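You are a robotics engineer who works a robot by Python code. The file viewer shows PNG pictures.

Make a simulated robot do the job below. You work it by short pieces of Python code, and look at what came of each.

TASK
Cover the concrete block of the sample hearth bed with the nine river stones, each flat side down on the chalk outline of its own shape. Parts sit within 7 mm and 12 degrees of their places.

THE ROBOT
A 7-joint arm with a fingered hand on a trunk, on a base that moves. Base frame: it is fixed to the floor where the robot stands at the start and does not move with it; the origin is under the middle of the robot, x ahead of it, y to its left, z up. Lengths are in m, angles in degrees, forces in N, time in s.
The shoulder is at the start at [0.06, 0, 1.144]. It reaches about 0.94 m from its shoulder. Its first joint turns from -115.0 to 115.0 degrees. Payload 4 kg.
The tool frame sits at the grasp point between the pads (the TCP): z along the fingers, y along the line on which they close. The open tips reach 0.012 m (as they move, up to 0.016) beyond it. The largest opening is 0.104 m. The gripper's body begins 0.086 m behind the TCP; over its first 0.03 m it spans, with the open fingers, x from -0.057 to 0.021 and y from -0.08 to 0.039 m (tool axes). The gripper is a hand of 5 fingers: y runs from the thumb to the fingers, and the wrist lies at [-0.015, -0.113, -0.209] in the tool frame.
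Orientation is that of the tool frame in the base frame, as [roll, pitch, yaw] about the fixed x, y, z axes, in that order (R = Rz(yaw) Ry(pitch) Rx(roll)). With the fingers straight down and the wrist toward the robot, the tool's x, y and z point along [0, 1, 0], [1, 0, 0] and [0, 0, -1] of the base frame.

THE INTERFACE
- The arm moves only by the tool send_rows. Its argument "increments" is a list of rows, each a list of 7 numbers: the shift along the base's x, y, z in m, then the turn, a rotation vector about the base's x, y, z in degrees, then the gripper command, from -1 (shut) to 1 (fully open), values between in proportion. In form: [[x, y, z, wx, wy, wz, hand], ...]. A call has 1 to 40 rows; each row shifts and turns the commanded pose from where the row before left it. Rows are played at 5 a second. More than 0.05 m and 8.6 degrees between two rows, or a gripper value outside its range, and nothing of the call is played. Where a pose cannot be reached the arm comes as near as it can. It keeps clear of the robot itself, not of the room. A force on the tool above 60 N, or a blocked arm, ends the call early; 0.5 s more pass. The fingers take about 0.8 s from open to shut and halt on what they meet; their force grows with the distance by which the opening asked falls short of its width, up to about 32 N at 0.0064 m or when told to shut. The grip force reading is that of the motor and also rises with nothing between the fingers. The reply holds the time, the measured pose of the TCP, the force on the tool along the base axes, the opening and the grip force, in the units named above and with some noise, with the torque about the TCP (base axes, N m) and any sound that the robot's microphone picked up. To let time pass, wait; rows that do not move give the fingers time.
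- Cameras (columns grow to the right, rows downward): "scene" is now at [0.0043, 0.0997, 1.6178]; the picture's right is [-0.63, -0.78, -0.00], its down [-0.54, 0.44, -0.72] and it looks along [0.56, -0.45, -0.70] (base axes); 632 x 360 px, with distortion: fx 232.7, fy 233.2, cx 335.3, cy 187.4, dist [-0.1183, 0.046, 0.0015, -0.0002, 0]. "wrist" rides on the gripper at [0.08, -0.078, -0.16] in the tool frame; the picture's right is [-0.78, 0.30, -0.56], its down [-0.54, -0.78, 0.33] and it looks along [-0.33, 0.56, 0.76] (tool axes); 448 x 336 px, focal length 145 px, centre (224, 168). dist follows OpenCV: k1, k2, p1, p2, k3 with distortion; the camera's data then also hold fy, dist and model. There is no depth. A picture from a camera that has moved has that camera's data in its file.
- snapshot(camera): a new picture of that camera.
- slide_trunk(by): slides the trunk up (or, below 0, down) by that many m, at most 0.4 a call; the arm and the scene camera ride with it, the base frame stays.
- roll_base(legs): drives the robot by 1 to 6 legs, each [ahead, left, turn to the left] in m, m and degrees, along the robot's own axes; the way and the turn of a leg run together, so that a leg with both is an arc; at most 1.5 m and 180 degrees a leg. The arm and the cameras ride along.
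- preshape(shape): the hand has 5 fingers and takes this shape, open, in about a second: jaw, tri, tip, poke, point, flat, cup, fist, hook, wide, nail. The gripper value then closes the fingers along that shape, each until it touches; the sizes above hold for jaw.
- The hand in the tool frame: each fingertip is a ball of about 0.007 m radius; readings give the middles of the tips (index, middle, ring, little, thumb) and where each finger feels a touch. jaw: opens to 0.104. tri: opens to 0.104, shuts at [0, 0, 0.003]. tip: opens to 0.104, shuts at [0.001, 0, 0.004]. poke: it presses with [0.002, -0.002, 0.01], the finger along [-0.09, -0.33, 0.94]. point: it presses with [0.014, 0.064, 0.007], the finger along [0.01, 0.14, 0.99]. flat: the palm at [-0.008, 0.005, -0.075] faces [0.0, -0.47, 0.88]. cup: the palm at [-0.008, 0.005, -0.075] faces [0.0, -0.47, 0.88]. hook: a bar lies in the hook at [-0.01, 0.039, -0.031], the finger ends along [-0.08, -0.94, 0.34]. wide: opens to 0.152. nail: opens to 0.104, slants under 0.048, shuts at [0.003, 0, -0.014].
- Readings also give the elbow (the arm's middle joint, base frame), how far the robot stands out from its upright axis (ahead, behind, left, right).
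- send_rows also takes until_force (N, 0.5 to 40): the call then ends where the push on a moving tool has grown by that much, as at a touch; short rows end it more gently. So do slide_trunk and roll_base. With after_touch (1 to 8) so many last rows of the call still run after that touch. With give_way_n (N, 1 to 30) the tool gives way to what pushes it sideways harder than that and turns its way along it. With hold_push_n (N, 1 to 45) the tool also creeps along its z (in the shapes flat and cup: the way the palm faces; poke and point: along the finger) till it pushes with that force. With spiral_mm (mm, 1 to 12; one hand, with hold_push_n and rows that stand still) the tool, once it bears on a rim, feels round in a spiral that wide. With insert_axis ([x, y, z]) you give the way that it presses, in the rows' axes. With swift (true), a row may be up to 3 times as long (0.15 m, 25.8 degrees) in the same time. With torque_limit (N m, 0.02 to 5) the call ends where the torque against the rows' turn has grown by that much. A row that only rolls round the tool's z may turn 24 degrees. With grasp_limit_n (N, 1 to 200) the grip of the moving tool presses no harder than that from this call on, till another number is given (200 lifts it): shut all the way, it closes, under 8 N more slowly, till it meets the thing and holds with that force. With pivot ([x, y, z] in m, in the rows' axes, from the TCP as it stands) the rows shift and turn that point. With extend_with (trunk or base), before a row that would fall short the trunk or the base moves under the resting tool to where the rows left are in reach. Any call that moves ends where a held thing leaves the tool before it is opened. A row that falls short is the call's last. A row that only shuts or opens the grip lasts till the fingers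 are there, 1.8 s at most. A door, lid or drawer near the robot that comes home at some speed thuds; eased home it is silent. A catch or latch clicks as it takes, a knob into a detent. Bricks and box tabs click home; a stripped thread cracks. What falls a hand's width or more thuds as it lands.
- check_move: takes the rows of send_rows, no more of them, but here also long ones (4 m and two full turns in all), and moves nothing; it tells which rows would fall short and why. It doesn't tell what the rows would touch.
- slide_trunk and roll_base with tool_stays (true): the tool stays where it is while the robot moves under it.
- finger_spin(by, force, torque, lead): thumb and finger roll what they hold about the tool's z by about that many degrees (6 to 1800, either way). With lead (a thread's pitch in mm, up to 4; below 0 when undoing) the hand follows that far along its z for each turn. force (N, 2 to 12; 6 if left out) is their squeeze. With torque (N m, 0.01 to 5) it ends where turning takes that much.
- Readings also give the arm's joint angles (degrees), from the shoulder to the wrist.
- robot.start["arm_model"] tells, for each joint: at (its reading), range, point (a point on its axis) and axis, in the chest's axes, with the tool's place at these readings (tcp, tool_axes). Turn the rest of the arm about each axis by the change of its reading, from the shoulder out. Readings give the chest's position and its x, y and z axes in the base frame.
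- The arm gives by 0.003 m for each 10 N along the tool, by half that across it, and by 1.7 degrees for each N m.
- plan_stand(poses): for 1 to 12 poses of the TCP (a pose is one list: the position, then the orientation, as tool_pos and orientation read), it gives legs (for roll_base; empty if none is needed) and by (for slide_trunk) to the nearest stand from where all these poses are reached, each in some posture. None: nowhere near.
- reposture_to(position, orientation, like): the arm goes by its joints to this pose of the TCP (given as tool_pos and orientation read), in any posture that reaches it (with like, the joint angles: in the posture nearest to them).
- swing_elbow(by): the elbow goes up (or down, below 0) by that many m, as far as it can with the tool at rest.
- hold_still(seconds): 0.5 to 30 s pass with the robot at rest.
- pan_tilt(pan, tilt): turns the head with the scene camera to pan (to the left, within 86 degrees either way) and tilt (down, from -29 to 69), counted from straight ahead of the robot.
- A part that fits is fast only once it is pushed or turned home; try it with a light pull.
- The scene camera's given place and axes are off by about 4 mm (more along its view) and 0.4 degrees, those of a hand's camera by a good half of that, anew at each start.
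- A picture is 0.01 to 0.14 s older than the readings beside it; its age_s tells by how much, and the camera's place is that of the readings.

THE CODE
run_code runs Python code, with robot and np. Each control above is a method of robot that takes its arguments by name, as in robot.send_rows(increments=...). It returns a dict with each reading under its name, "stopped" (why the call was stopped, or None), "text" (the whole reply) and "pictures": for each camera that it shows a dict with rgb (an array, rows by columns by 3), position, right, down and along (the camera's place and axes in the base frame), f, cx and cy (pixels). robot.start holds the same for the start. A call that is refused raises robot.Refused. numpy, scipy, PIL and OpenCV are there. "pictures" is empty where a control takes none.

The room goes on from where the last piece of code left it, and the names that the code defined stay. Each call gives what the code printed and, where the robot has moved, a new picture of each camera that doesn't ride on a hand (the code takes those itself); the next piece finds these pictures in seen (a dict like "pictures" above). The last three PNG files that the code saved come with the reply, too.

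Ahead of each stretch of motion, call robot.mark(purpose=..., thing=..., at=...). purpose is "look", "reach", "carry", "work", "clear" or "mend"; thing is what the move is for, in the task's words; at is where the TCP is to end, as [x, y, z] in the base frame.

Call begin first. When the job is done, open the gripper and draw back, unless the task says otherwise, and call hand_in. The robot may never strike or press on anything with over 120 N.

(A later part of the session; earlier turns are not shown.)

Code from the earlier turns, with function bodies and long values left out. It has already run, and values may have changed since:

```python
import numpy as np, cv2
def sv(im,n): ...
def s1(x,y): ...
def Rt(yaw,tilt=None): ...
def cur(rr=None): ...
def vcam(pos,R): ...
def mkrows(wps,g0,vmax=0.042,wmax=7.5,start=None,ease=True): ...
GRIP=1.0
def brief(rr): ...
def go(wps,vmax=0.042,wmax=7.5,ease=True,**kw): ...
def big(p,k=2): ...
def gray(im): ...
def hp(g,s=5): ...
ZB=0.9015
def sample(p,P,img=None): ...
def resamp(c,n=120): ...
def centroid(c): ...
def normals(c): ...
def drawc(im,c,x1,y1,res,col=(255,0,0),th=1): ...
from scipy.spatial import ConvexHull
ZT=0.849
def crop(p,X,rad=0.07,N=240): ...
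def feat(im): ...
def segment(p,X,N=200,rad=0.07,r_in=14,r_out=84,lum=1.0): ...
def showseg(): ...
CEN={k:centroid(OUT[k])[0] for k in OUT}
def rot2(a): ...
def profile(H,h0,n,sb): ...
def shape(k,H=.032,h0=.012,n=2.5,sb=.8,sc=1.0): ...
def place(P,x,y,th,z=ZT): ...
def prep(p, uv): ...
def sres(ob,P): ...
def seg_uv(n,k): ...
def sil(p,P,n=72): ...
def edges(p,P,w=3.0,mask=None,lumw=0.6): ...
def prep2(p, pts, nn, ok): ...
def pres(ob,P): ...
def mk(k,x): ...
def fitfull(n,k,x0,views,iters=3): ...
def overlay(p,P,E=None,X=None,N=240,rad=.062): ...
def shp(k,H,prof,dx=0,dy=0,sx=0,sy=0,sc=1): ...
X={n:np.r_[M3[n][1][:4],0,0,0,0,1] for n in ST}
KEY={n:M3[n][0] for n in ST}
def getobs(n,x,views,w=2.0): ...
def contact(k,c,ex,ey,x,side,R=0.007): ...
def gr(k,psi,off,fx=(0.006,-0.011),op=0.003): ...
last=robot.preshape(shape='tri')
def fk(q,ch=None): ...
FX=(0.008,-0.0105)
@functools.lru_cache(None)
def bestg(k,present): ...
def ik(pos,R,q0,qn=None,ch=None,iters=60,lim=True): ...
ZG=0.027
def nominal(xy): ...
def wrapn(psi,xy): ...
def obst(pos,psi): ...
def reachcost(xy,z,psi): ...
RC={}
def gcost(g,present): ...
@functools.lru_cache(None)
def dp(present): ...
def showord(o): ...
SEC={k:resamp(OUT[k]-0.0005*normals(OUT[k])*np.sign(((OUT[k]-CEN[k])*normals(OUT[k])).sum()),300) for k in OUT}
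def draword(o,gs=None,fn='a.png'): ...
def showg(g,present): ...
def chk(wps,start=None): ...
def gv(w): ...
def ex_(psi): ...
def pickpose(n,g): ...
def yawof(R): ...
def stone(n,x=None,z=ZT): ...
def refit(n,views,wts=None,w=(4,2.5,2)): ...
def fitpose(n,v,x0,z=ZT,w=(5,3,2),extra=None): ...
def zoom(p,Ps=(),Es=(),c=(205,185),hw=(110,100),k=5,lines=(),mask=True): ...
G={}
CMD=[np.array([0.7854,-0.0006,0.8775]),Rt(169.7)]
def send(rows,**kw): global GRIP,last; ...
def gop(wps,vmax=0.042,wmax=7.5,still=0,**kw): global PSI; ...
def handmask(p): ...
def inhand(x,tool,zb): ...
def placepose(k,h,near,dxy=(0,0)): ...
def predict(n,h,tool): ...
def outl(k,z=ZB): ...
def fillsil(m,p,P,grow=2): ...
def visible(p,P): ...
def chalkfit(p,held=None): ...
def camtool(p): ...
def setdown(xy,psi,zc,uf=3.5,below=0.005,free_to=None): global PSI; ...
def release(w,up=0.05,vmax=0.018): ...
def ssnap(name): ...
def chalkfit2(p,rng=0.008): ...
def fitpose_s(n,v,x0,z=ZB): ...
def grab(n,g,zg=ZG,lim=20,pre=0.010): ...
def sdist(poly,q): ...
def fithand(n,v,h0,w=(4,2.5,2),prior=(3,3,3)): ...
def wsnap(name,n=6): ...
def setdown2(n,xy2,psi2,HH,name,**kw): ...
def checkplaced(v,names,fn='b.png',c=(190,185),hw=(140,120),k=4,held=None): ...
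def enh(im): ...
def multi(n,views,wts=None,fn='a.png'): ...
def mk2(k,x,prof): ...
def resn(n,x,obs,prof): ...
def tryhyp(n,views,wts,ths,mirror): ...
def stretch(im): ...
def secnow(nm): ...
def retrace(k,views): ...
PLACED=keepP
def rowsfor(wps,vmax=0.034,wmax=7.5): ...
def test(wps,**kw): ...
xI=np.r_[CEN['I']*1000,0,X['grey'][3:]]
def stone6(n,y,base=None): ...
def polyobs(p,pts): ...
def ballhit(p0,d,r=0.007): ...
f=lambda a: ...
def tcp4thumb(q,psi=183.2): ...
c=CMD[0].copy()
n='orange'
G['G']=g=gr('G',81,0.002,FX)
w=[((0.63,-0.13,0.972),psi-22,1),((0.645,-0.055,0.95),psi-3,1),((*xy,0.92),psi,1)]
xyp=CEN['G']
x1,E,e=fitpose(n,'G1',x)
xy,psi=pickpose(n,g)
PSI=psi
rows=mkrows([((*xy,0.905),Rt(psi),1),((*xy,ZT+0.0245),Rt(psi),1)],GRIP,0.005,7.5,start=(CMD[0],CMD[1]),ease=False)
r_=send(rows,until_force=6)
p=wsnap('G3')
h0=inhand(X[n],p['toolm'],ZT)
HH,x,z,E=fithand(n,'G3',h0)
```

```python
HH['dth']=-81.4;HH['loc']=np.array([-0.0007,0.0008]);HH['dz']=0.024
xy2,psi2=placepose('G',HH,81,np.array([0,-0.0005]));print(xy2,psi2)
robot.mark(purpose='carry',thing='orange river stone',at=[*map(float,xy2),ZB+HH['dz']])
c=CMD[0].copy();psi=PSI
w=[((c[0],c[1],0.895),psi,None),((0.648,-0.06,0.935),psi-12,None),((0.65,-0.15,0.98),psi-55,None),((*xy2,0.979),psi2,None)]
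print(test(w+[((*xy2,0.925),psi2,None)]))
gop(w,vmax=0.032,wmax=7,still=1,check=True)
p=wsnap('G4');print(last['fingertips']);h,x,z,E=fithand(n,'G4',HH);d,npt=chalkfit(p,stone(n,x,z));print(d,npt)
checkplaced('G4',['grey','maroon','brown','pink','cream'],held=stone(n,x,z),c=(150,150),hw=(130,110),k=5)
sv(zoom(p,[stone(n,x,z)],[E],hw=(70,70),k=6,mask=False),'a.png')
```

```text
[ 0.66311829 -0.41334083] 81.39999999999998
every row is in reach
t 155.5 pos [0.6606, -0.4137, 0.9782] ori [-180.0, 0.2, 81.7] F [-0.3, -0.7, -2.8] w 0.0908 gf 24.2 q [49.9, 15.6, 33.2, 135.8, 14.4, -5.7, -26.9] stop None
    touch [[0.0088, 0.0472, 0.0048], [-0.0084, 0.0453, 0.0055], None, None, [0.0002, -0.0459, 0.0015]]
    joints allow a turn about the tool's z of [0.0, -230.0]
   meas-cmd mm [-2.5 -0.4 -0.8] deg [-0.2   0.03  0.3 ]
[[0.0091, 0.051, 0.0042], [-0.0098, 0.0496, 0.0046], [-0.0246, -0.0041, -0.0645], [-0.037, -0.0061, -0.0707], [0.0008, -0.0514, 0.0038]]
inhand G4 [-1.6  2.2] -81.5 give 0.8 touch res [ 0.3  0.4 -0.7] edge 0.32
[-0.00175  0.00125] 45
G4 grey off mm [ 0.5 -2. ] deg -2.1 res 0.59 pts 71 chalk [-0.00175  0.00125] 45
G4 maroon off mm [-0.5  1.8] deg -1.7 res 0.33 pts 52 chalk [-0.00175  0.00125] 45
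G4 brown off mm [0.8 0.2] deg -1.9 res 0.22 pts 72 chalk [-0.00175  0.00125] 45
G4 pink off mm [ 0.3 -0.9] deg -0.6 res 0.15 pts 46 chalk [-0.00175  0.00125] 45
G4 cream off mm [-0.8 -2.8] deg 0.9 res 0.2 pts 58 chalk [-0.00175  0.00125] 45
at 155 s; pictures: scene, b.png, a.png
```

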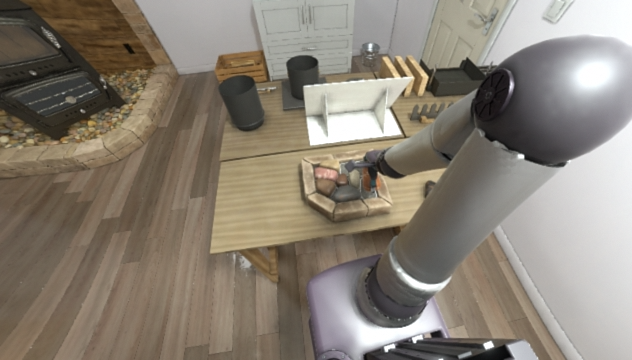

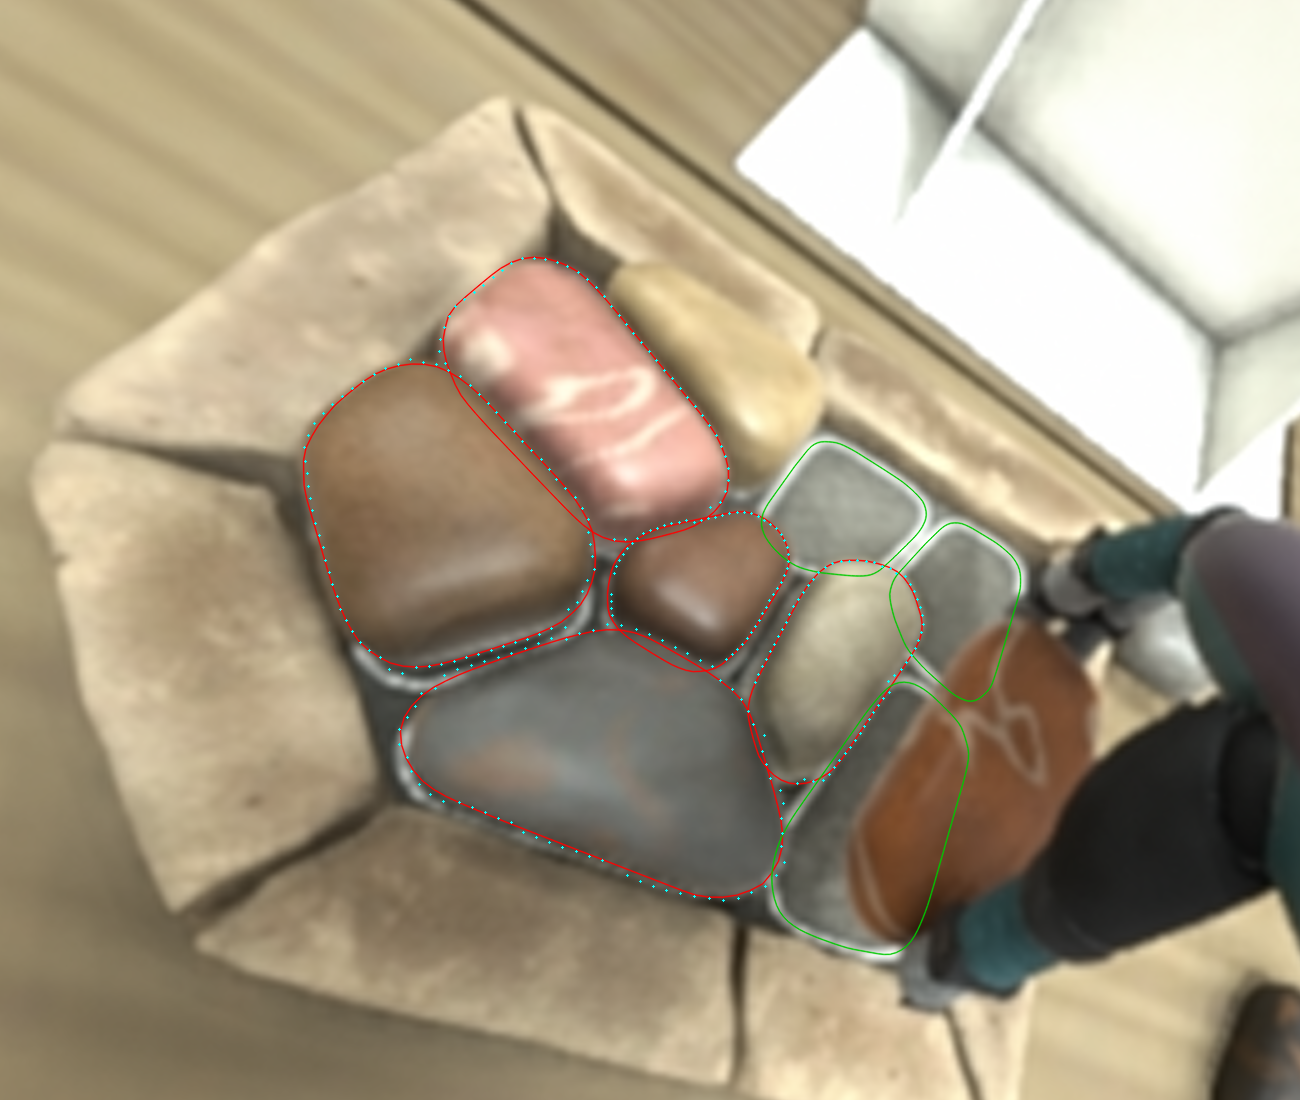

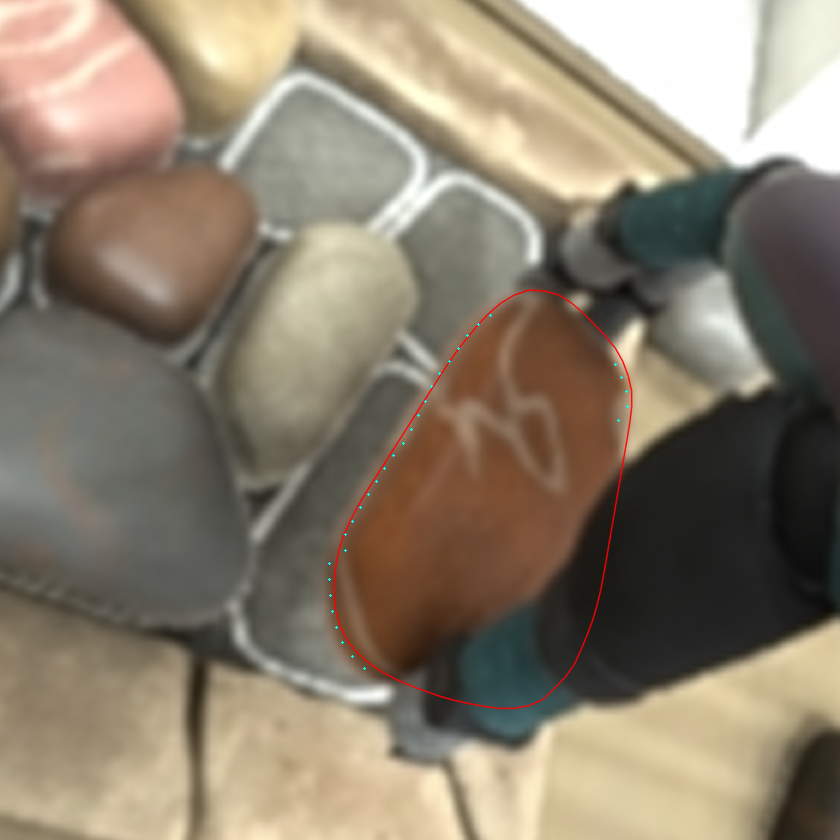

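```python
PLACED['maroon'][:3]=[*(CEN['E']*1000+[-.6,1.0]),-1];PLACED['cream'][:3]=[*(CEN['F']*1000+[-.9,-2.0]),-.5];PLACED['grey'][:3]=[*(CEN['I']*1000+[.6,-2.5]),-2]
HH=dict(loc=np.array([-0.0010,0.0017]),dth=-81.4,dz=0.024)
xy2,psi2=placepose('G',HH,81,np.array([0.0005,-0.0008]));print(xy2,psi2)
x=setdown2(n,xy2,psi2,HH,'G5')
```

```text
[ 0.66455303 -0.41347879] 81.39999999999998
t 158.8 pos [0.6629, -0.4129, 0.9283] ori [-179.9, 0.2, 81.7] F [0.3, -0.1, -2.8] w 0.0907 gf 23.9 q [45.0, 27.2, 28.6, 135.7, 13.5, -16.8, -29.2] stop stopped in row 14: the force on the tool changed by as much as was asked; the commanded pose now lies on the row's line, as far along as the tool got
    touch [[0.0083, 0.0456, 0.0046], [-0.0077, 0.0443, 0.0055], None, None, [0.0009, -0.0475, 0.0022]]
    joints allow a turn about the tool's z of [350.0, -230.0]
    stopped in row 14 the force on the tool changed by as much as was asked; the commanded pose now lies on the row's line, as far along as the tool got
   meas-cmd mm [0. 0. 0.] deg [0. 0. 0.]
z above expected mm 2.8 xy err [-1.7  0.6]
inhand G5 [-3.7  3.6] -81.7 give 0.6 touch res [ 0.8  0.1 -0.4] edge 0.32
stone-outline mm [ 0.1 -4.2] -0.2 [-0.00175  0.001  ] 41
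at 159 s; pictures: scene, a.png
```

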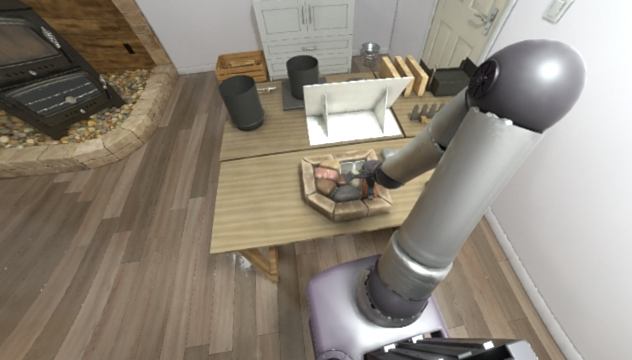

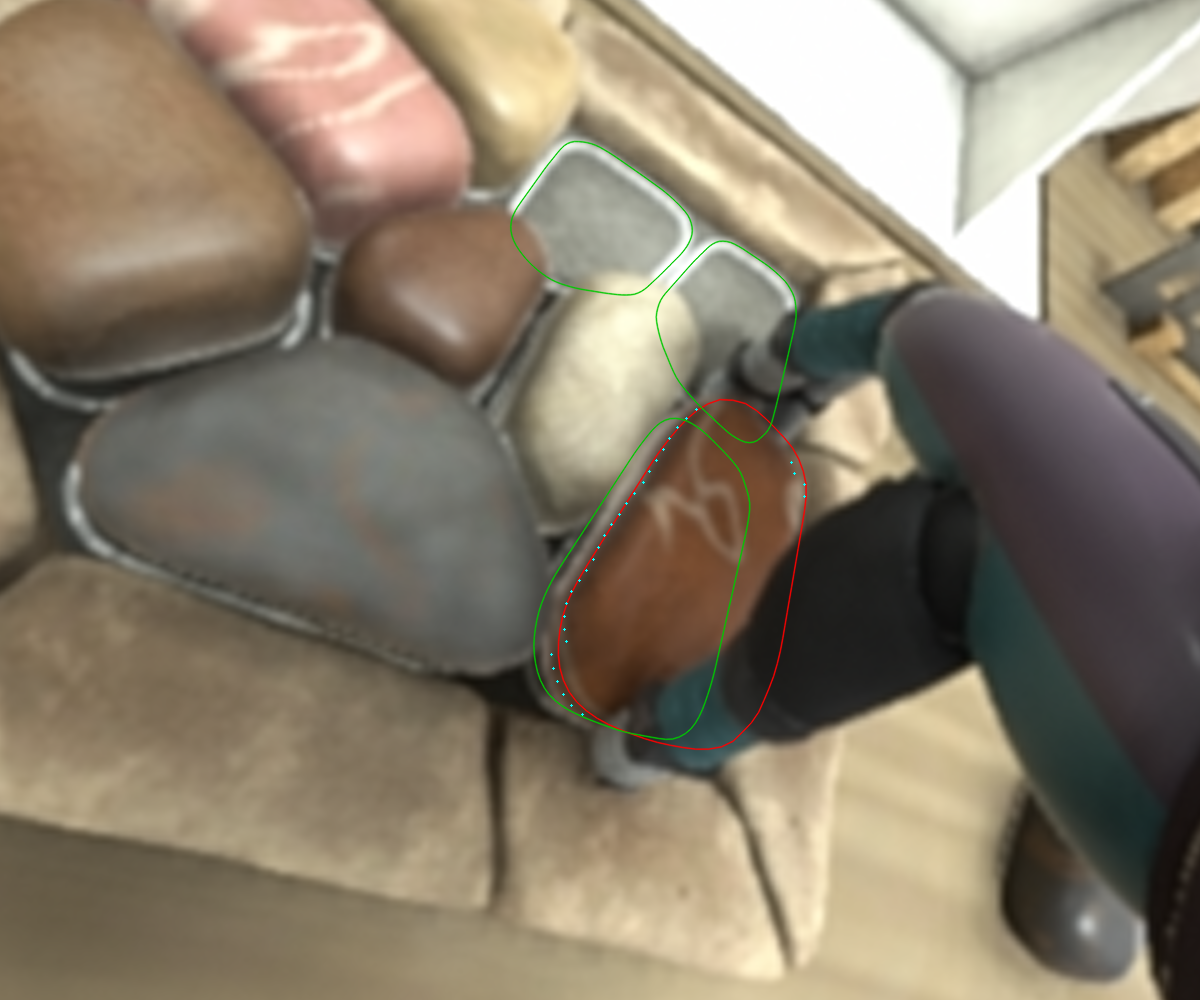

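```python
PLACED['orange']=np.r_[CEN['G']*1000+[-1,-1],0,X['orange'][3:]]
release(0.104,0.047)
p=wsnap('G6');checkplaced('G6',['orange','grey','cream'],c=(160,185),hw=(120,100),k=5)
# 3-D finger clearance for the last two stones
def hullEQ(P): return ConvexHull(P).equations
def dense(P):
    h=ConvexHull(P);T=P[h.simplices];out=[P]
    for w_ in((.5,.5,0),(.5,0,.5),(0,.5,.5),(1/3,1/3,1/3)): out.append(np.tensordot(np.array(w_),T,(0,1)))
    return np.vstack(out)
X['black']=multi('black',['a','b','A1','A3','D1','D4'],fn='a.png')
print(X['grey2'].round(2))
```

```text
t 161.2 pos [0.6627, -0.4139, 0.9737] ori [-180.0, 0.2, 81.7] F [0.1, -0.7, -0.1] w 0.1034 gf 0.1 q [48.6, 16.4, 32.0, 135.6, 13.6, -6.3, -26.2] stop None
    joints allow a turn about the tool's z of [0.0, -230.0]
   meas-cmd mm [-1.9 -0.4 -1.6] deg [-0.2   0.03  0.3 ]
G6 orange off mm [-3.9 -2.2] deg 0.3 res 0.49 pts 59 chalk [-0.0005  0.001 ] 39
G6 grey off mm [ 1.2 -2.5] deg 1.4 res 0.38 pts 71 chalk [-0.0005  0.001 ] 39
G6 cream off mm [-0.9 -2.4] deg -0.5 res 0.21 pts 45 chalk [-0.0005  0.001 ] 39
black [ 614.31 -660.59  155.27   45.12    0.39    0.15    0.07    0.01    1.01    0.      0.  ] -> [ 615.27 -661.59  155.49   43.33    1.97   -0.82    0.02   -0.01    1.02   -0.05   -0.25] 0.91
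[ 818.16 -564.24   91.37   44.32   -0.69   -4.83   -0.02    0.11    1.03   -0.9     0.88]
at 161 s; pictures: scene, b.png, a.png
```

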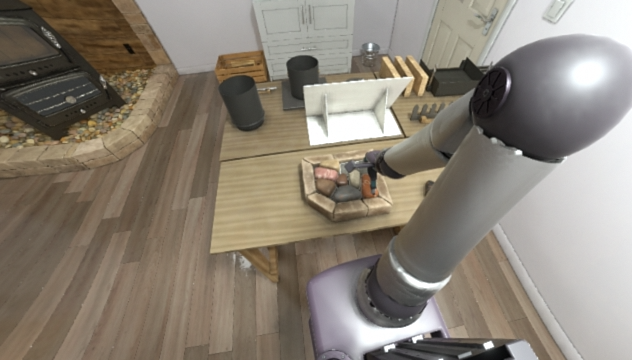

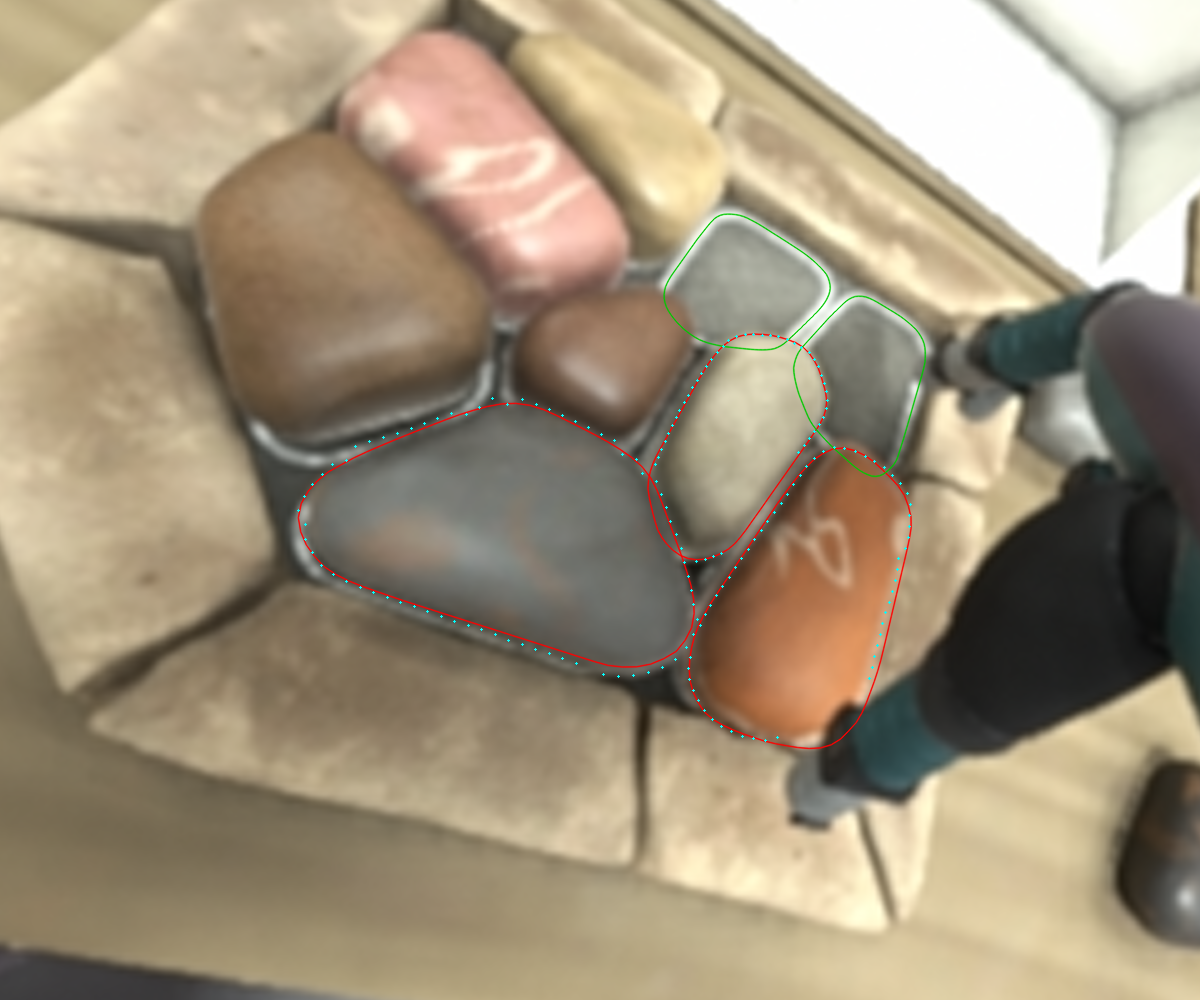

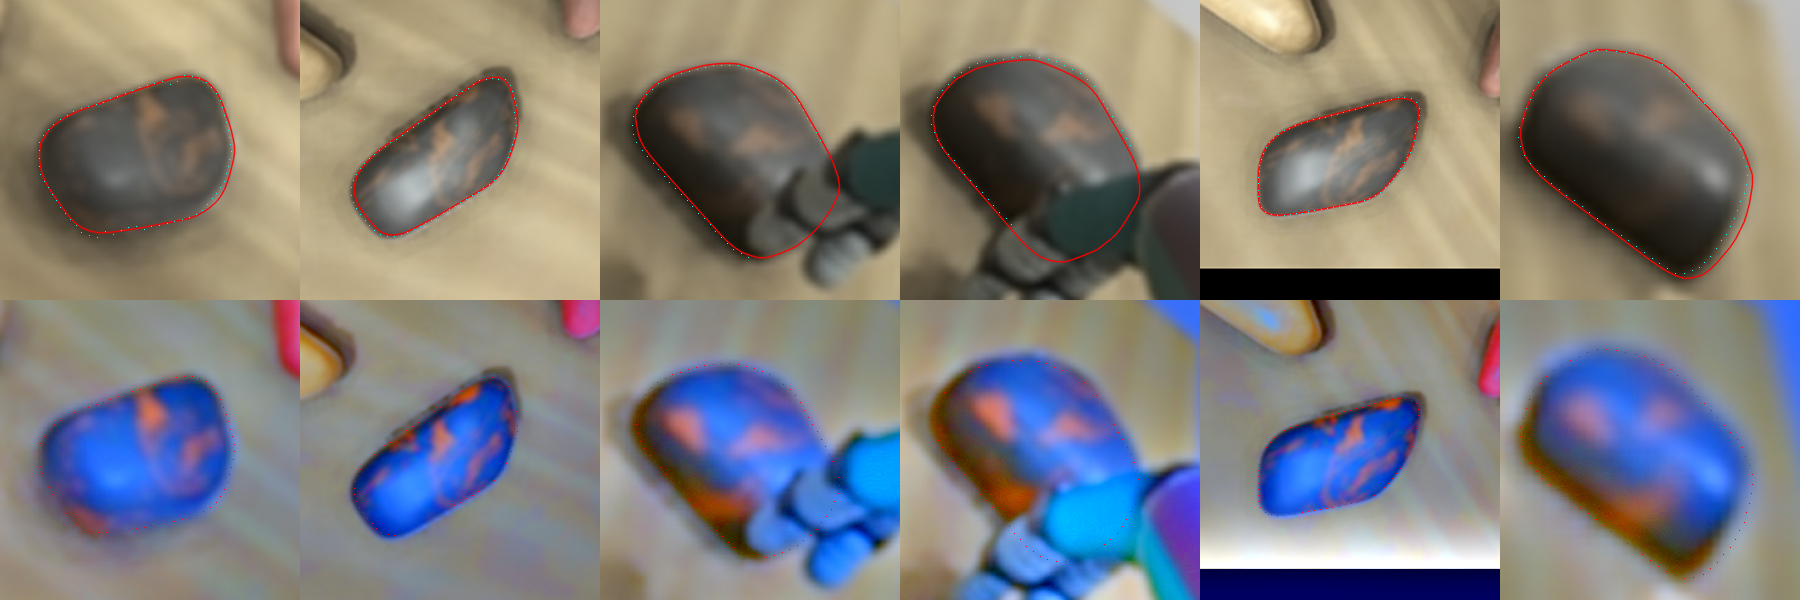

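```python
from scipy.spatial import cKDTree
PLACED['orange'][:3]=[*(CEN['G']*1000+[-3,-1.6]),0]
for nm in PLACED: SEC[KEY[nm]]=secnow(nm)
X['black'][:2]=[614.8,-661.0]
def surf(nm,x):
    x=x.copy();x[8]=min(x[8],1.02);return dense(stone(nm,x,ZB))
SURF={KEY[nm]:surf(nm,PLACED[nm]) for nm in PLACED}
SURF['C']=surf('black',np.r_[CEN['C']*1000,0,X['black'][3:]]);SURF['B']=surf('grey2',np.r_[CEN['B']*1000,0,X['grey2'][3:]])
def clear3(g,present,zball):
    T=cKDTree(np.vstack([SURF[j] for j in present]));EQs=[hullEQ(SURF[j]) for j in present]
    return T,EQs
def needz(g,T,EQs,r=(0.0075,0.007,0.007)):
    out=ZB
    for b,rr_ in zip(g['balls'],r):
        zs=np.arange(ZB+0.06,ZB+0.012,-0.0005);d=T.query(np.c_[np.tile(b,(len(zs),1)),zs])[0]
        hit=np.where(d<rr_)[0]
        if len(hit): out=max(out,zs[hit[0]])
    return out-ZB
for k,present in (('C','ADEFGHI'),('B','ADEFGHIC'),('B','ADEFGHI'),('C','ADEFGHIB')):
    T=cKDTree(np.vstack([SURF[j] for j in present]));L=[]
    for mode,fx in(('tri',FX),('tip',(0.0,))):
        for psi_ in range(0,360,4):
            if RC[k,psi_][0]>25: continue
            for off in np.arange(-.006,.0061,.001):
                g=gr(k,psi_,off,fx,op=0.002)
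                if not g or g['fr']>16 or g['w']>.09 or max(map(abs,g['aF']))>36: continue
                g['mode']=mode;g['nz']=needz(g,T,None);g['q']=g['fr']+abs(off-.001*(mode=='tri'))*1500+abs(g['dv'])*600+.3*abs(g['aT']);L.append(g)
    L.sort(key=lambda g:g['q']+max(0,g['nz']-0.025)*1200);print('---',k,present);seen_=[]
    for g in L:
        if any(m==g['mode'] and abs(p_-g['psi'])<7 for m,p_ in seen_): continue
        seen_.append((g['mode'],g['psi']));print(g['mode'],'ball must stay above %.1f'%(g['nz']*1e3),'pick %.0f place %.0f'%RC[k,g['psi']][1:],end='  ');showg(g,present)
        if len(seen_)>6: break
```

```text
--- C ADEFGHI
tri ball must stay above 0.0 pick -29 place 176  C black psi 176 off 2 w 49 fr 3 aT -2 aF [  6. -14.] dv 3.5 clear 4.2
tri ball must stay above 0.0 pick -37 place 168  C black psi 168 off 1 w 50 fr 5 aT -6 aF [ 1. -6.] dv 2.3 clear 10.4
tip ball must stay above 28.0 pick -97 place 108  C black psi 108 off -2 w 79 fr 1 aT -1 aF [0.] dv 0.0 clear 0.4
tri ball must stay above 0.0 pick 143 place -12  C black psi 348 off 1 w 49 fr 7 aT 6 aF [7. 6.] dv -2.8 clear 20.1
tip ball must stay above 0.0 pick -37 place 168  C black psi 168 off 1 w 51 fr 7 aT -6 aF [-7.] dv 0.0 clear 18.2
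tip ball must stay above 0.0 pick 143 place -12  C black psi 348 off -1 w 51 fr 7 aT 7 aF [6.] dv 0.0 clear 18.2
tri ball must stay above 0.0 pick 159 place 4  C black psi 4 off -2 w 52 fr 2 aT 8 aF [-5. -5.] dv 2.4 clear 6.9
--- B ADEFGHIC
tip ball must stay above 33.0 pick 36 place -56  B grey2 psi 304 off 0 w 57 fr 1 aT -1 aF [-1.] dv 0.0 clear -4.3
tip ball must stay above 20.0 pick -48 place 220  B grey2 psi 220 off 2 w 70 fr 8 aT 2 aF [-7.] dv 0.0 clear -0.2
tip ball must stay above 23.5 pick 132 place 40  B grey2 psi 40 off -2 w 70 fr 8 aT 7 aF [-2.] dv 0.0 clear -0.2
tri ball must stay above 31.5 pick 140 place 48  B grey2 psi 48 off 1 w 65 fr 3 aT 8 aF [ 33. -14.] dv -4.6 clear -2.9
tip ball must stay above 36.0 pick 28 place -64  B grey2 psi 296 off 0 w 57 fr 3 aT 2 aF [-0.] dv 0.0 clear -6.7
tip ball must stay above 36.5 pick 208 place 116  B grey2 psi 116 off 0 w 57 fr 3 aT 0 aF [-2.] dv 0.0 clear -6.7
tri ball must stay above 29.0 pick 172 place 80  B grey2 psi 80 off 3 w 59 fr 6 aT -8 aF [8. 6.] dv -2.2 clear -1.8
--- B ADEFGHI
tri ball must stay above 27.0 pick 136 place 44  B grey2 psi 44 off 0 w 66 fr 4 aT 4 aF [ 28. -28.] dv -2.2 clear -1.1
tip ball must stay above 33.0 pick 36 place -56  B grey2 psi 304 off 0 w 57 fr 1 aT -1 aF [-1.] dv 0.0 clear -4.3
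tip ball must stay above 20.0 pick -48 place 220  B grey2 psi 220 off 2 w 70 fr 8 aT 2 aF [-7.] dv 0.0 clear -0.2
tip ball must stay above 23.5 pick 132 place 40  B grey2 psi 40 off -2 w 70 fr 8 aT 7 aF [-2.] dv 0.0 clear -0.2
tip ball must stay above 36.0 pick 28 place -64  B grey2 psi 296 off 0 w 57 fr 3 aT 2 aF [-0.] dv 0.0 clear -6.7
tip ball must stay above 36.5 pick 208 place 116  B grey2 psi 116 off 0 w 57 fr 3 aT 0 aF [-2.] dv 0.0 clear -6.7
tri ball must stay above 29.0 pick 172 place 80  B grey2 psi 80 off 3 w 59 fr 6 aT -8 aF [8. 6.] dv -2.2 clear -1.8
--- C ADEFGHIB
tip ball must stay above 28.0 pick -97 place 108  C black psi 108 off -2 w 79 fr 1 aT -1 aF [0.] dv 0.0 clear 0.4
tri ball must stay above 30.0 pick -97 place 108  C black psi 108 off -1 w 76 fr 2 aT 1 aF [ 31. -21.] dv -0.6 clear -0.4
tip ball must stay above 0.0 pick 87 place -68  C black psi 292 off 1 w 78 fr 12 aT -7 aF [11.] dv 0.0 clear 2.6
tri ball must stay above 33.5 pick -105 place 100  C black psi 100 off -3 w 75 fr 4 aT 8 aF [ 15. -10.] dv 2.1 clear -3.5
tip ball must stay above 32.5 pick -105 place 100  C black psi 100 off -5 w 77 fr 10 aT 3 aF [-9.] dv 0.0 clear -2.4
tri ball must stay above 33.0 pick 87 place -68  C black psi 292 off 2 w 74 fr 14 aT -10 aF [ 35. -23.] dv -2.8 clear -3.9
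tip ball must stay above 37.0 pick 23 place 228  C black psi 228 off -4 w 69 fr 8 aT 7 aF [-6.] dv 0.0 clear -10.6
at 161 s; pictures: none, as the robot has not moved
```

```python
G['C']=g=gr('C',171,0.0015,FX);showg(g,'ADEFGHI');G['B']=gr('B',80,0.003,FX)
n='black';xy,psi=pickpose(n,g);xyb,psib=pickpose('grey2',G['B']);print(xy,psi,xyb,psib)
def chk2(wps):
    p=CMD[0].copy();ps=PSI;rows=[]
    for pos,psi1,_ in wps:
        m=max(1,int(np.ceil(abs(psi1-ps)/60)))
        for i in range(m): rows.append([*map(float,(np.array(pos)-p)/m),0,0,float(psi1-ps)/m,1])
        p=np.array(pos);ps=psi1
    return robot.check_move(increments=rows)['text'].split('\n')[0][:220]
w1=[((0.635,-0.56,0.972),psi+45,gv(.08)),((0.617,-0.645,0.95),psi+6,gv(.076)),((*xy,0.922),psi,gv(.076))]
w2=[((*xy,0.90),psi,None),((0.625,-0.65,0.94),psi+12,None),((0.68,-0.56,0.982),psi+85,None),((*CEN['C'],0.982),171,None)]
w3=[((0.79,-0.52,0.975),171,None),((*xyb,0.925),psib,None)]
w4=[((*xyb,0.93),psib,None),((0.80,-0.52,0.985),psib-25,None),((*CEN['B'],0.985),80,None)]
print(chk2(w1+[((*xy,0.876),psi,0)]+w2+[((*CEN['C'],0.928),171,0),((*CEN['C'],0.975),171,0)]+w3+[((*xyb,0.878),psib,0)]+w4+[((*CEN['B'],0.93),80,0)]))
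```

```text
C black psi 171 off 2 w 49 fr 3 aT -6 aF [ 5. -8.] dv 2.9 clear 8.2
[ 0.61476723 -0.66195507] -33.51312221893147 [ 0.81571781 -0.56700263] 171.36694814584308
every row is in reach
at 161 s; pictures: scene
```

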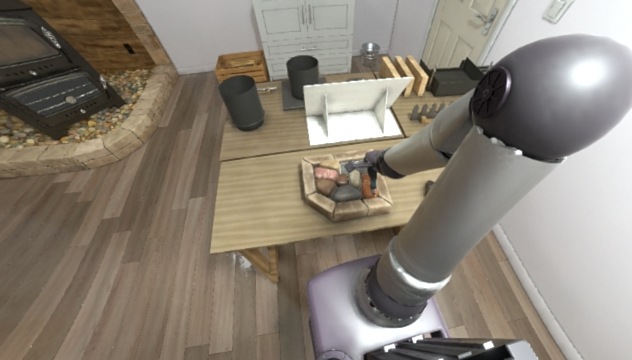

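```python
robot.mark(purpose='reach',thing='black river stone',at=[*map(float,xy),ZT+ZG])
gop(w1,still=1,check=True)
p=wsnap('C1');x,E,e=fitpose(n,'C1',X[n]);print(X[n][:3],x[:3],e)
sv(zoom(p,[stone(n,x)],[E],hw=(70,70),k=6,mask=False),'a.png')
```

```text
t 165.1 pos [0.6131, -0.6613, 0.9199] ori [-179.9, 0.3, -33.6] F [-0.2, -0.3, 0.0] w 0.0785 gf 0.0 q [17.7, 42.1, -19.3, 103.9, 143.2, -43.1, -59.8] stop None
    joints allow a turn about the tool's z of [270.0, -290.0]
   meas-cmd mm [-1.7  0.7 -2.1] deg [ 0.25  0.19 -0.09]
[ 614.8        -661.          155.48687778] [ 615.02278801 -659.67549496  157.8278097 ] 0.30892836606599694
at 165 s; pictures: scene, a.png
```

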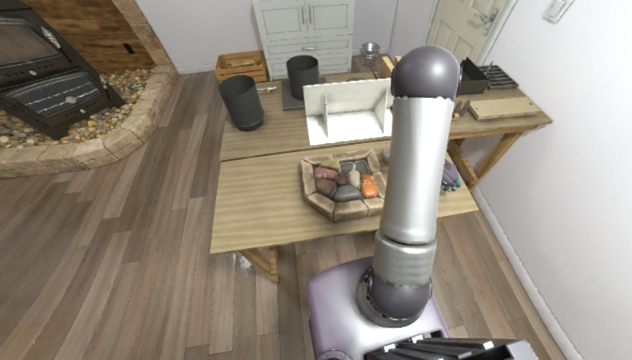

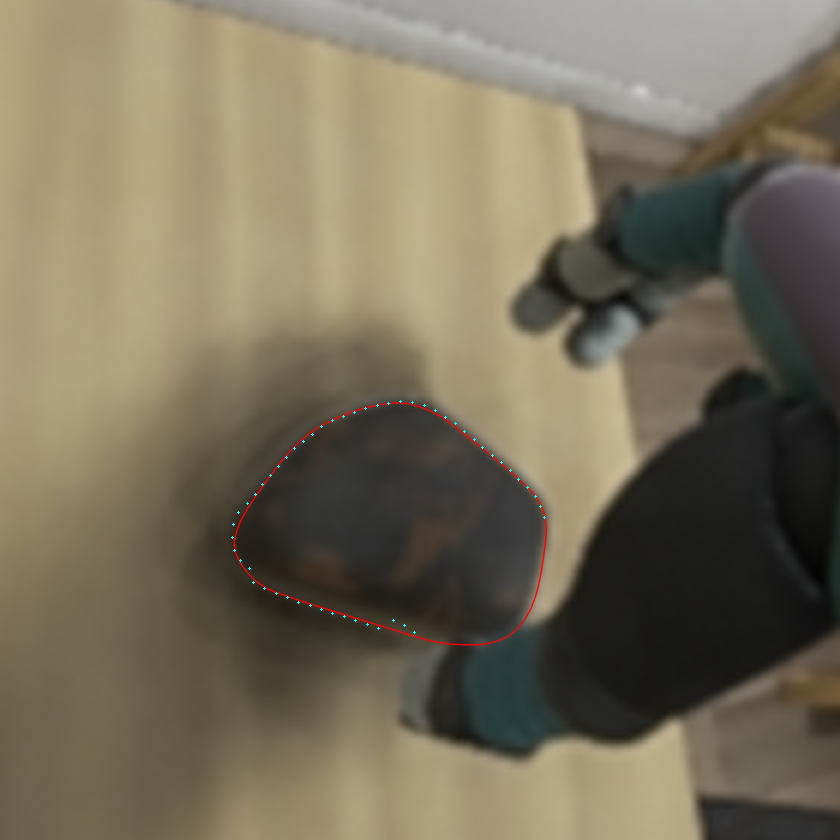

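```python
X[n][:3]=(X[n][:3]+x[:3])/2
CMD[0]=CMD[0]+[-0.001,0,-0.001]
grab(n,g,zg=0.0278,pre=0.012,lim=22);HELD=n;PSI=PSI+(yawof(CMD[1])-PSI+180)%360-180
p=wsnap('C3');print(last['fingertips'])
h0=inhand(X[n],p['toolm'],ZT);print(h0)
HH,x,z,E=fithand(n,'C3',h0)
sv(zoom(p,[stone(n,x,z)],[E],hw=(70,70),k=6,mask=False),'a.png')
xy2,psi2=placepose('C',HH,171);print(xy2,psi2)
c=CMD[0].copy();psi=PSI
cands={1:[((c[0],c[1],0.90),psi,None),((0.625,-0.65,0.94),psi+12,None),((0.68,-0.56,0.982),psi+85,None),((*xy2,0.982),psi2,None)],
2:[((c[0],c[1],0.90),psi,None),((0.615,-0.64,0.94),psi+12,None),((0.62,-0.54,0.975),psi+65,None),((0.66,-0.47,0.984),psi+135,None),((*xy2,0.982),psi2,None)]}
for k_,w in cands.items(): print(k_,test(w+[((*xy2,0.928),psi2,None)]))
```

```text
t 168.8 pos [0.6138, -0.6614, 0.8775] ori [-179.9, 0.4, -32.4] F [-0.1, 0.0, -0.2] w 0.0437 gf 22.2 q [17.1, 48.2, -19.8, 103.4, 142.1, -38.0, -56.6] stop None
    mean force [0.01, -0.12, -0.03]
    touch [[0.0081, 0.0274, 0.0052], [-0.0083, 0.0238, 0.0041], None, None, [0.0014, -0.0271, 0.0033]]
    joints allow a turn about the tool's z of [270.0, -200.0]
   meas-cmd mm [-1.1 -0.1  0.7] deg [ 0.3   0.28 -0.06]
[[0.0086, 0.0308, 0.0046], [-0.0095, 0.0277, 0.004], [-0.0244, -0.008, -0.0626], [-0.036, -0.0064, -0.0693], [-0.0002, -0.0313, 0.0032]]
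{'loc': array([0.00045594, 0.00209716]), 'dth': np.float64(189.08031799194012), 'dz': np.float64(0.028227233325583967)}
inhand C3 [0.4 2.5] -169.9 give 0.2 touch res [ 1.  -0.1 -0.2] edge 0.19
[ 0.75486624 -0.41831906] 169.94458632050123
1 every row is in reach
2 every row is in reach
at 169 s; pictures: scene, a.png
```

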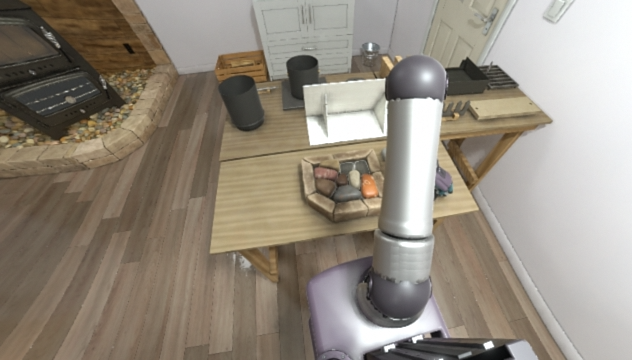

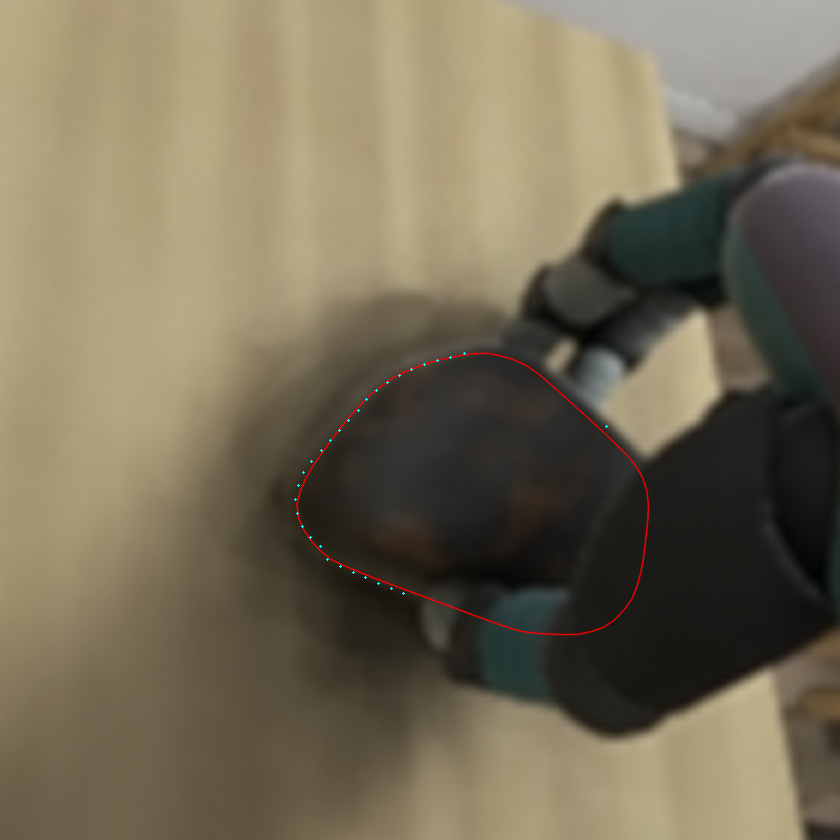

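```python
robot.mark(purpose='carry',thing='black river stone',at=[*map(float,xy2),ZB+HH['dz']])
gop(cands[1],vmax=0.034,still=1,check=True)
p=wsnap('C4');print(last['fingertips']);h,x,z,E=fithand(n,'C4',HH);d,npt=chalkfit(p,stone(n,x,z));print(d,npt)
checkplaced('C4',['orange','cream','grey','maroon'],held=stone(n,x,z),c=(130,170),hw=(130,110),k=5)
sv(zoom(p,[stone(n,x,z)],[E],hw=(70,70),k=6,mask=False),'a.png')
```

```text
t 175.3 pos [0.7549, -0.4165, 0.9814] ori [-179.8, 0.0, 169.7] F [0.0, -0.2, -3.4] w 0.0423 gf 21.4 q [17.7, 40.2, -9.9, 90.0, 45.3, 69.5, -129.6] stop None
    touch [[0.0093, 0.0271, 0.0041], [-0.0064, 0.0245, 0.0037], None, None, [0.001, -0.0267, 0.0025]]
    joints allow a turn about the tool's z of [360.0, -120.0]
   meas-cmd mm [ 0.   1.8 -0.6] deg [-0.2   0.04 -0.24]
[[0.0086, 0.0308, 0.0046], [-0.0073, 0.0275, 0.0038], [-0.025, -0.0041, -0.0654], [-0.0366, -0.0067, -0.0708], [0.0009, -0.0308, 0.0024]]
inhand C4 [1.9 2. ] -170.8 give 0.2 touch res [-0.2  0.   0.3] edge 0.21
[-0.00125 -0.00125] 24
C4 orange off mm [-3.7  0.1] deg -2.0 res 0.34 pts 72 chalk [-0.00125 -0.00125] 24
C4 cream off mm [-0.4 -1.8] deg -1.3 res 0.18 pts 41 chalk [-0.00125 -0.00125] 24
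C4 grey off mm [ 3.1 -1.5] deg -4.3 res 0.53 pts 57 chalk [-0.00125 -0.00125] 24
C4 maroon off mm [0.2 3. ] deg -1.7 res 0.64 pts 43 chalk [-0.00125 -0.00125] 24
at 175 s; pictures: scene, b.png, a.png
```

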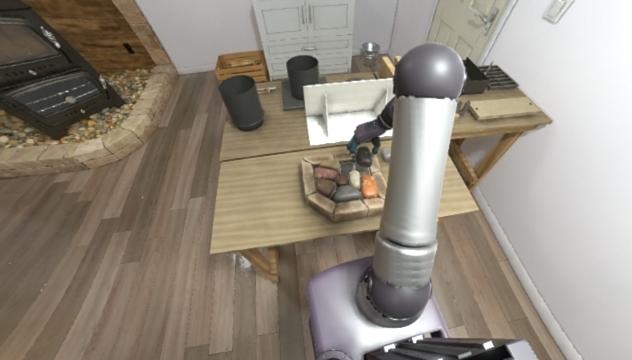

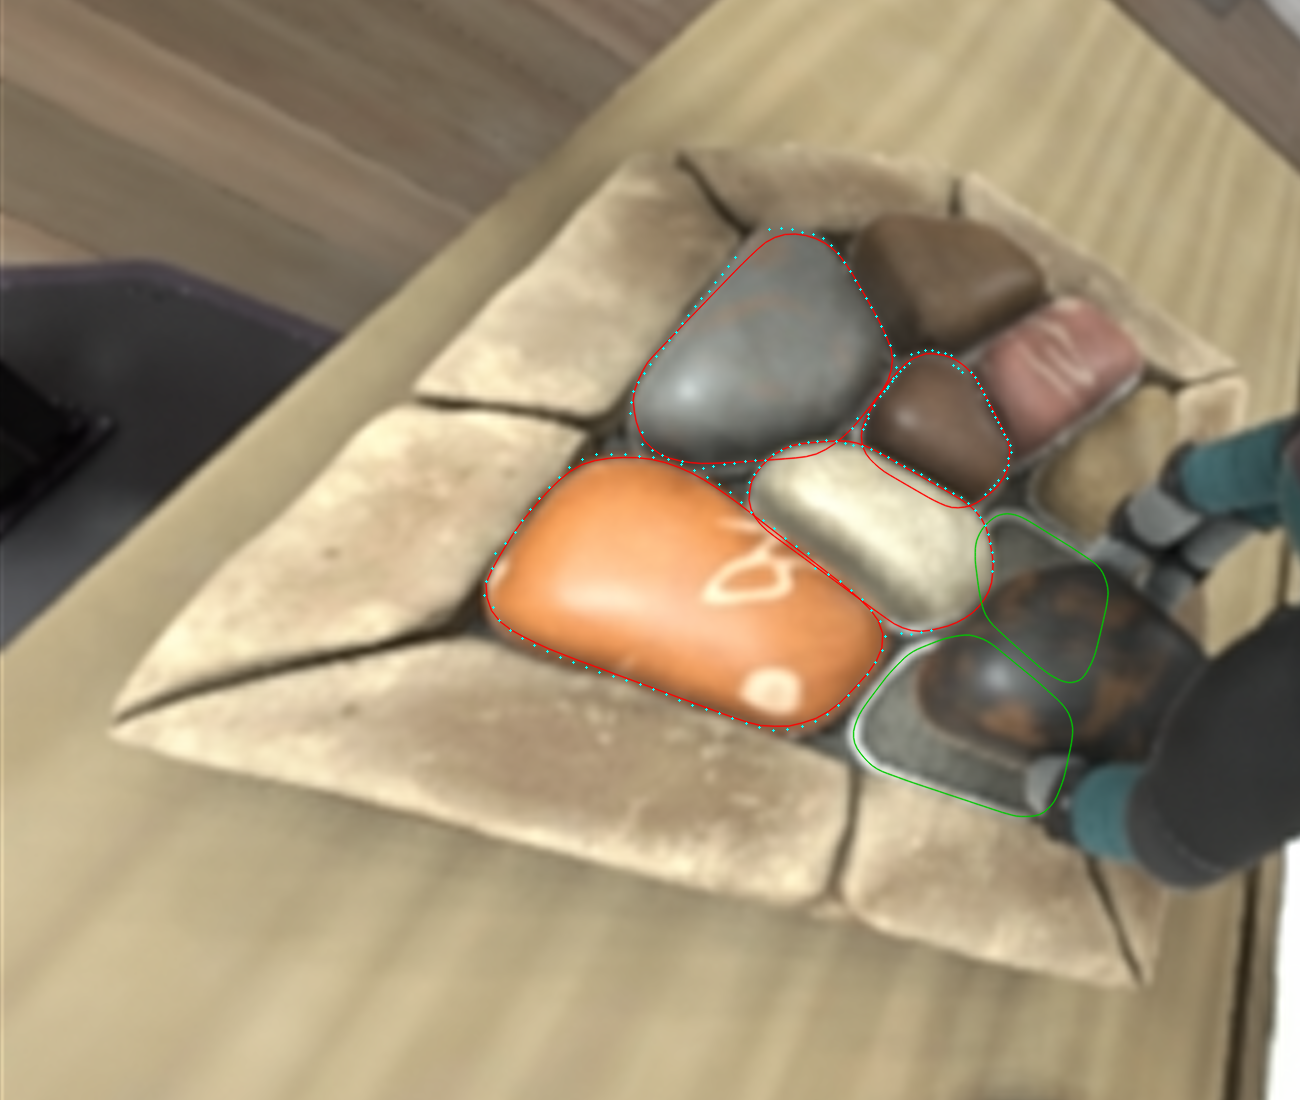

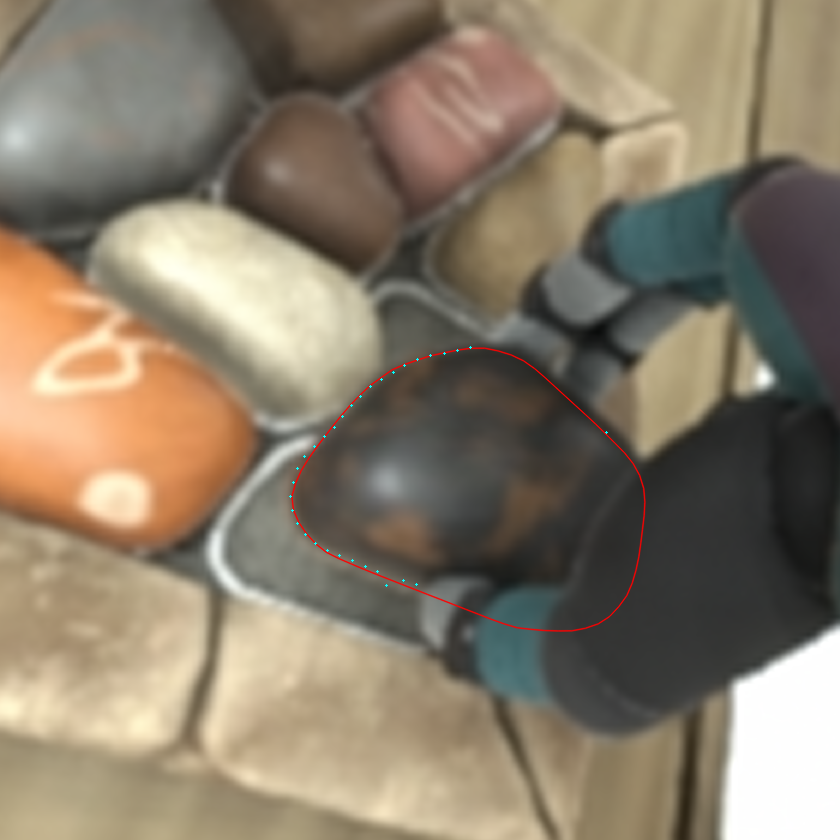

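```python
PLACED['orange'][:3]=[*(CEN['G']*1000+[-3.7,-1.0]),-1]
HH=dict(loc=np.array([0.0015,0.0021]),dth=-170.5,dz=0.028)
xy2,psi2=placepose('C',HH,171,np.array([-0.0005,-0.0014]));print(xy2,psi2)
x=setdown2(n,xy2,psi2,HH,'C5')
```

```text
[ 0.75534512 -0.42028475] 170.5
t 179.1 pos [0.7558, -0.4191, 0.9294] ori [-179.9, 0.0, 170.2] F [-0.3, -1.0, -3.5] w 0.0423 gf 22.1 q [18.3, 46.2, -9.2, 89.9, 47.3, 65.5, -134.3] stop stopped in row 16: the force on the tool changed by as much as was asked; the commanded pose now lies on the row's line, as far along as the tool got
    touch [[0.0092, 0.0268, 0.0043], [-0.0074, 0.0244, 0.0043], None, None, [0.002, -0.0261, 0.0026]]
    joints allow a turn about the tool's z of [360.0, -120.0]
    stopped in row 16 the force on the tool changed by as much as was asked; the commanded pose now lies on the row's line, as far along as the tool got
   meas-cmd mm [0. 0. 0.] deg [0. 0. 0.]
z above expected mm -0.1 xy err [0.5 1.2]
inhand C5 [3.8 1.9] -170.8 give 0.1 touch res [-0.2  0.7 -0.1] edge 0.34
stone-outline mm [-3.2 -1.3] -0.6 [0. 0.] 11
at 179 s; pictures: scene, a.png
```

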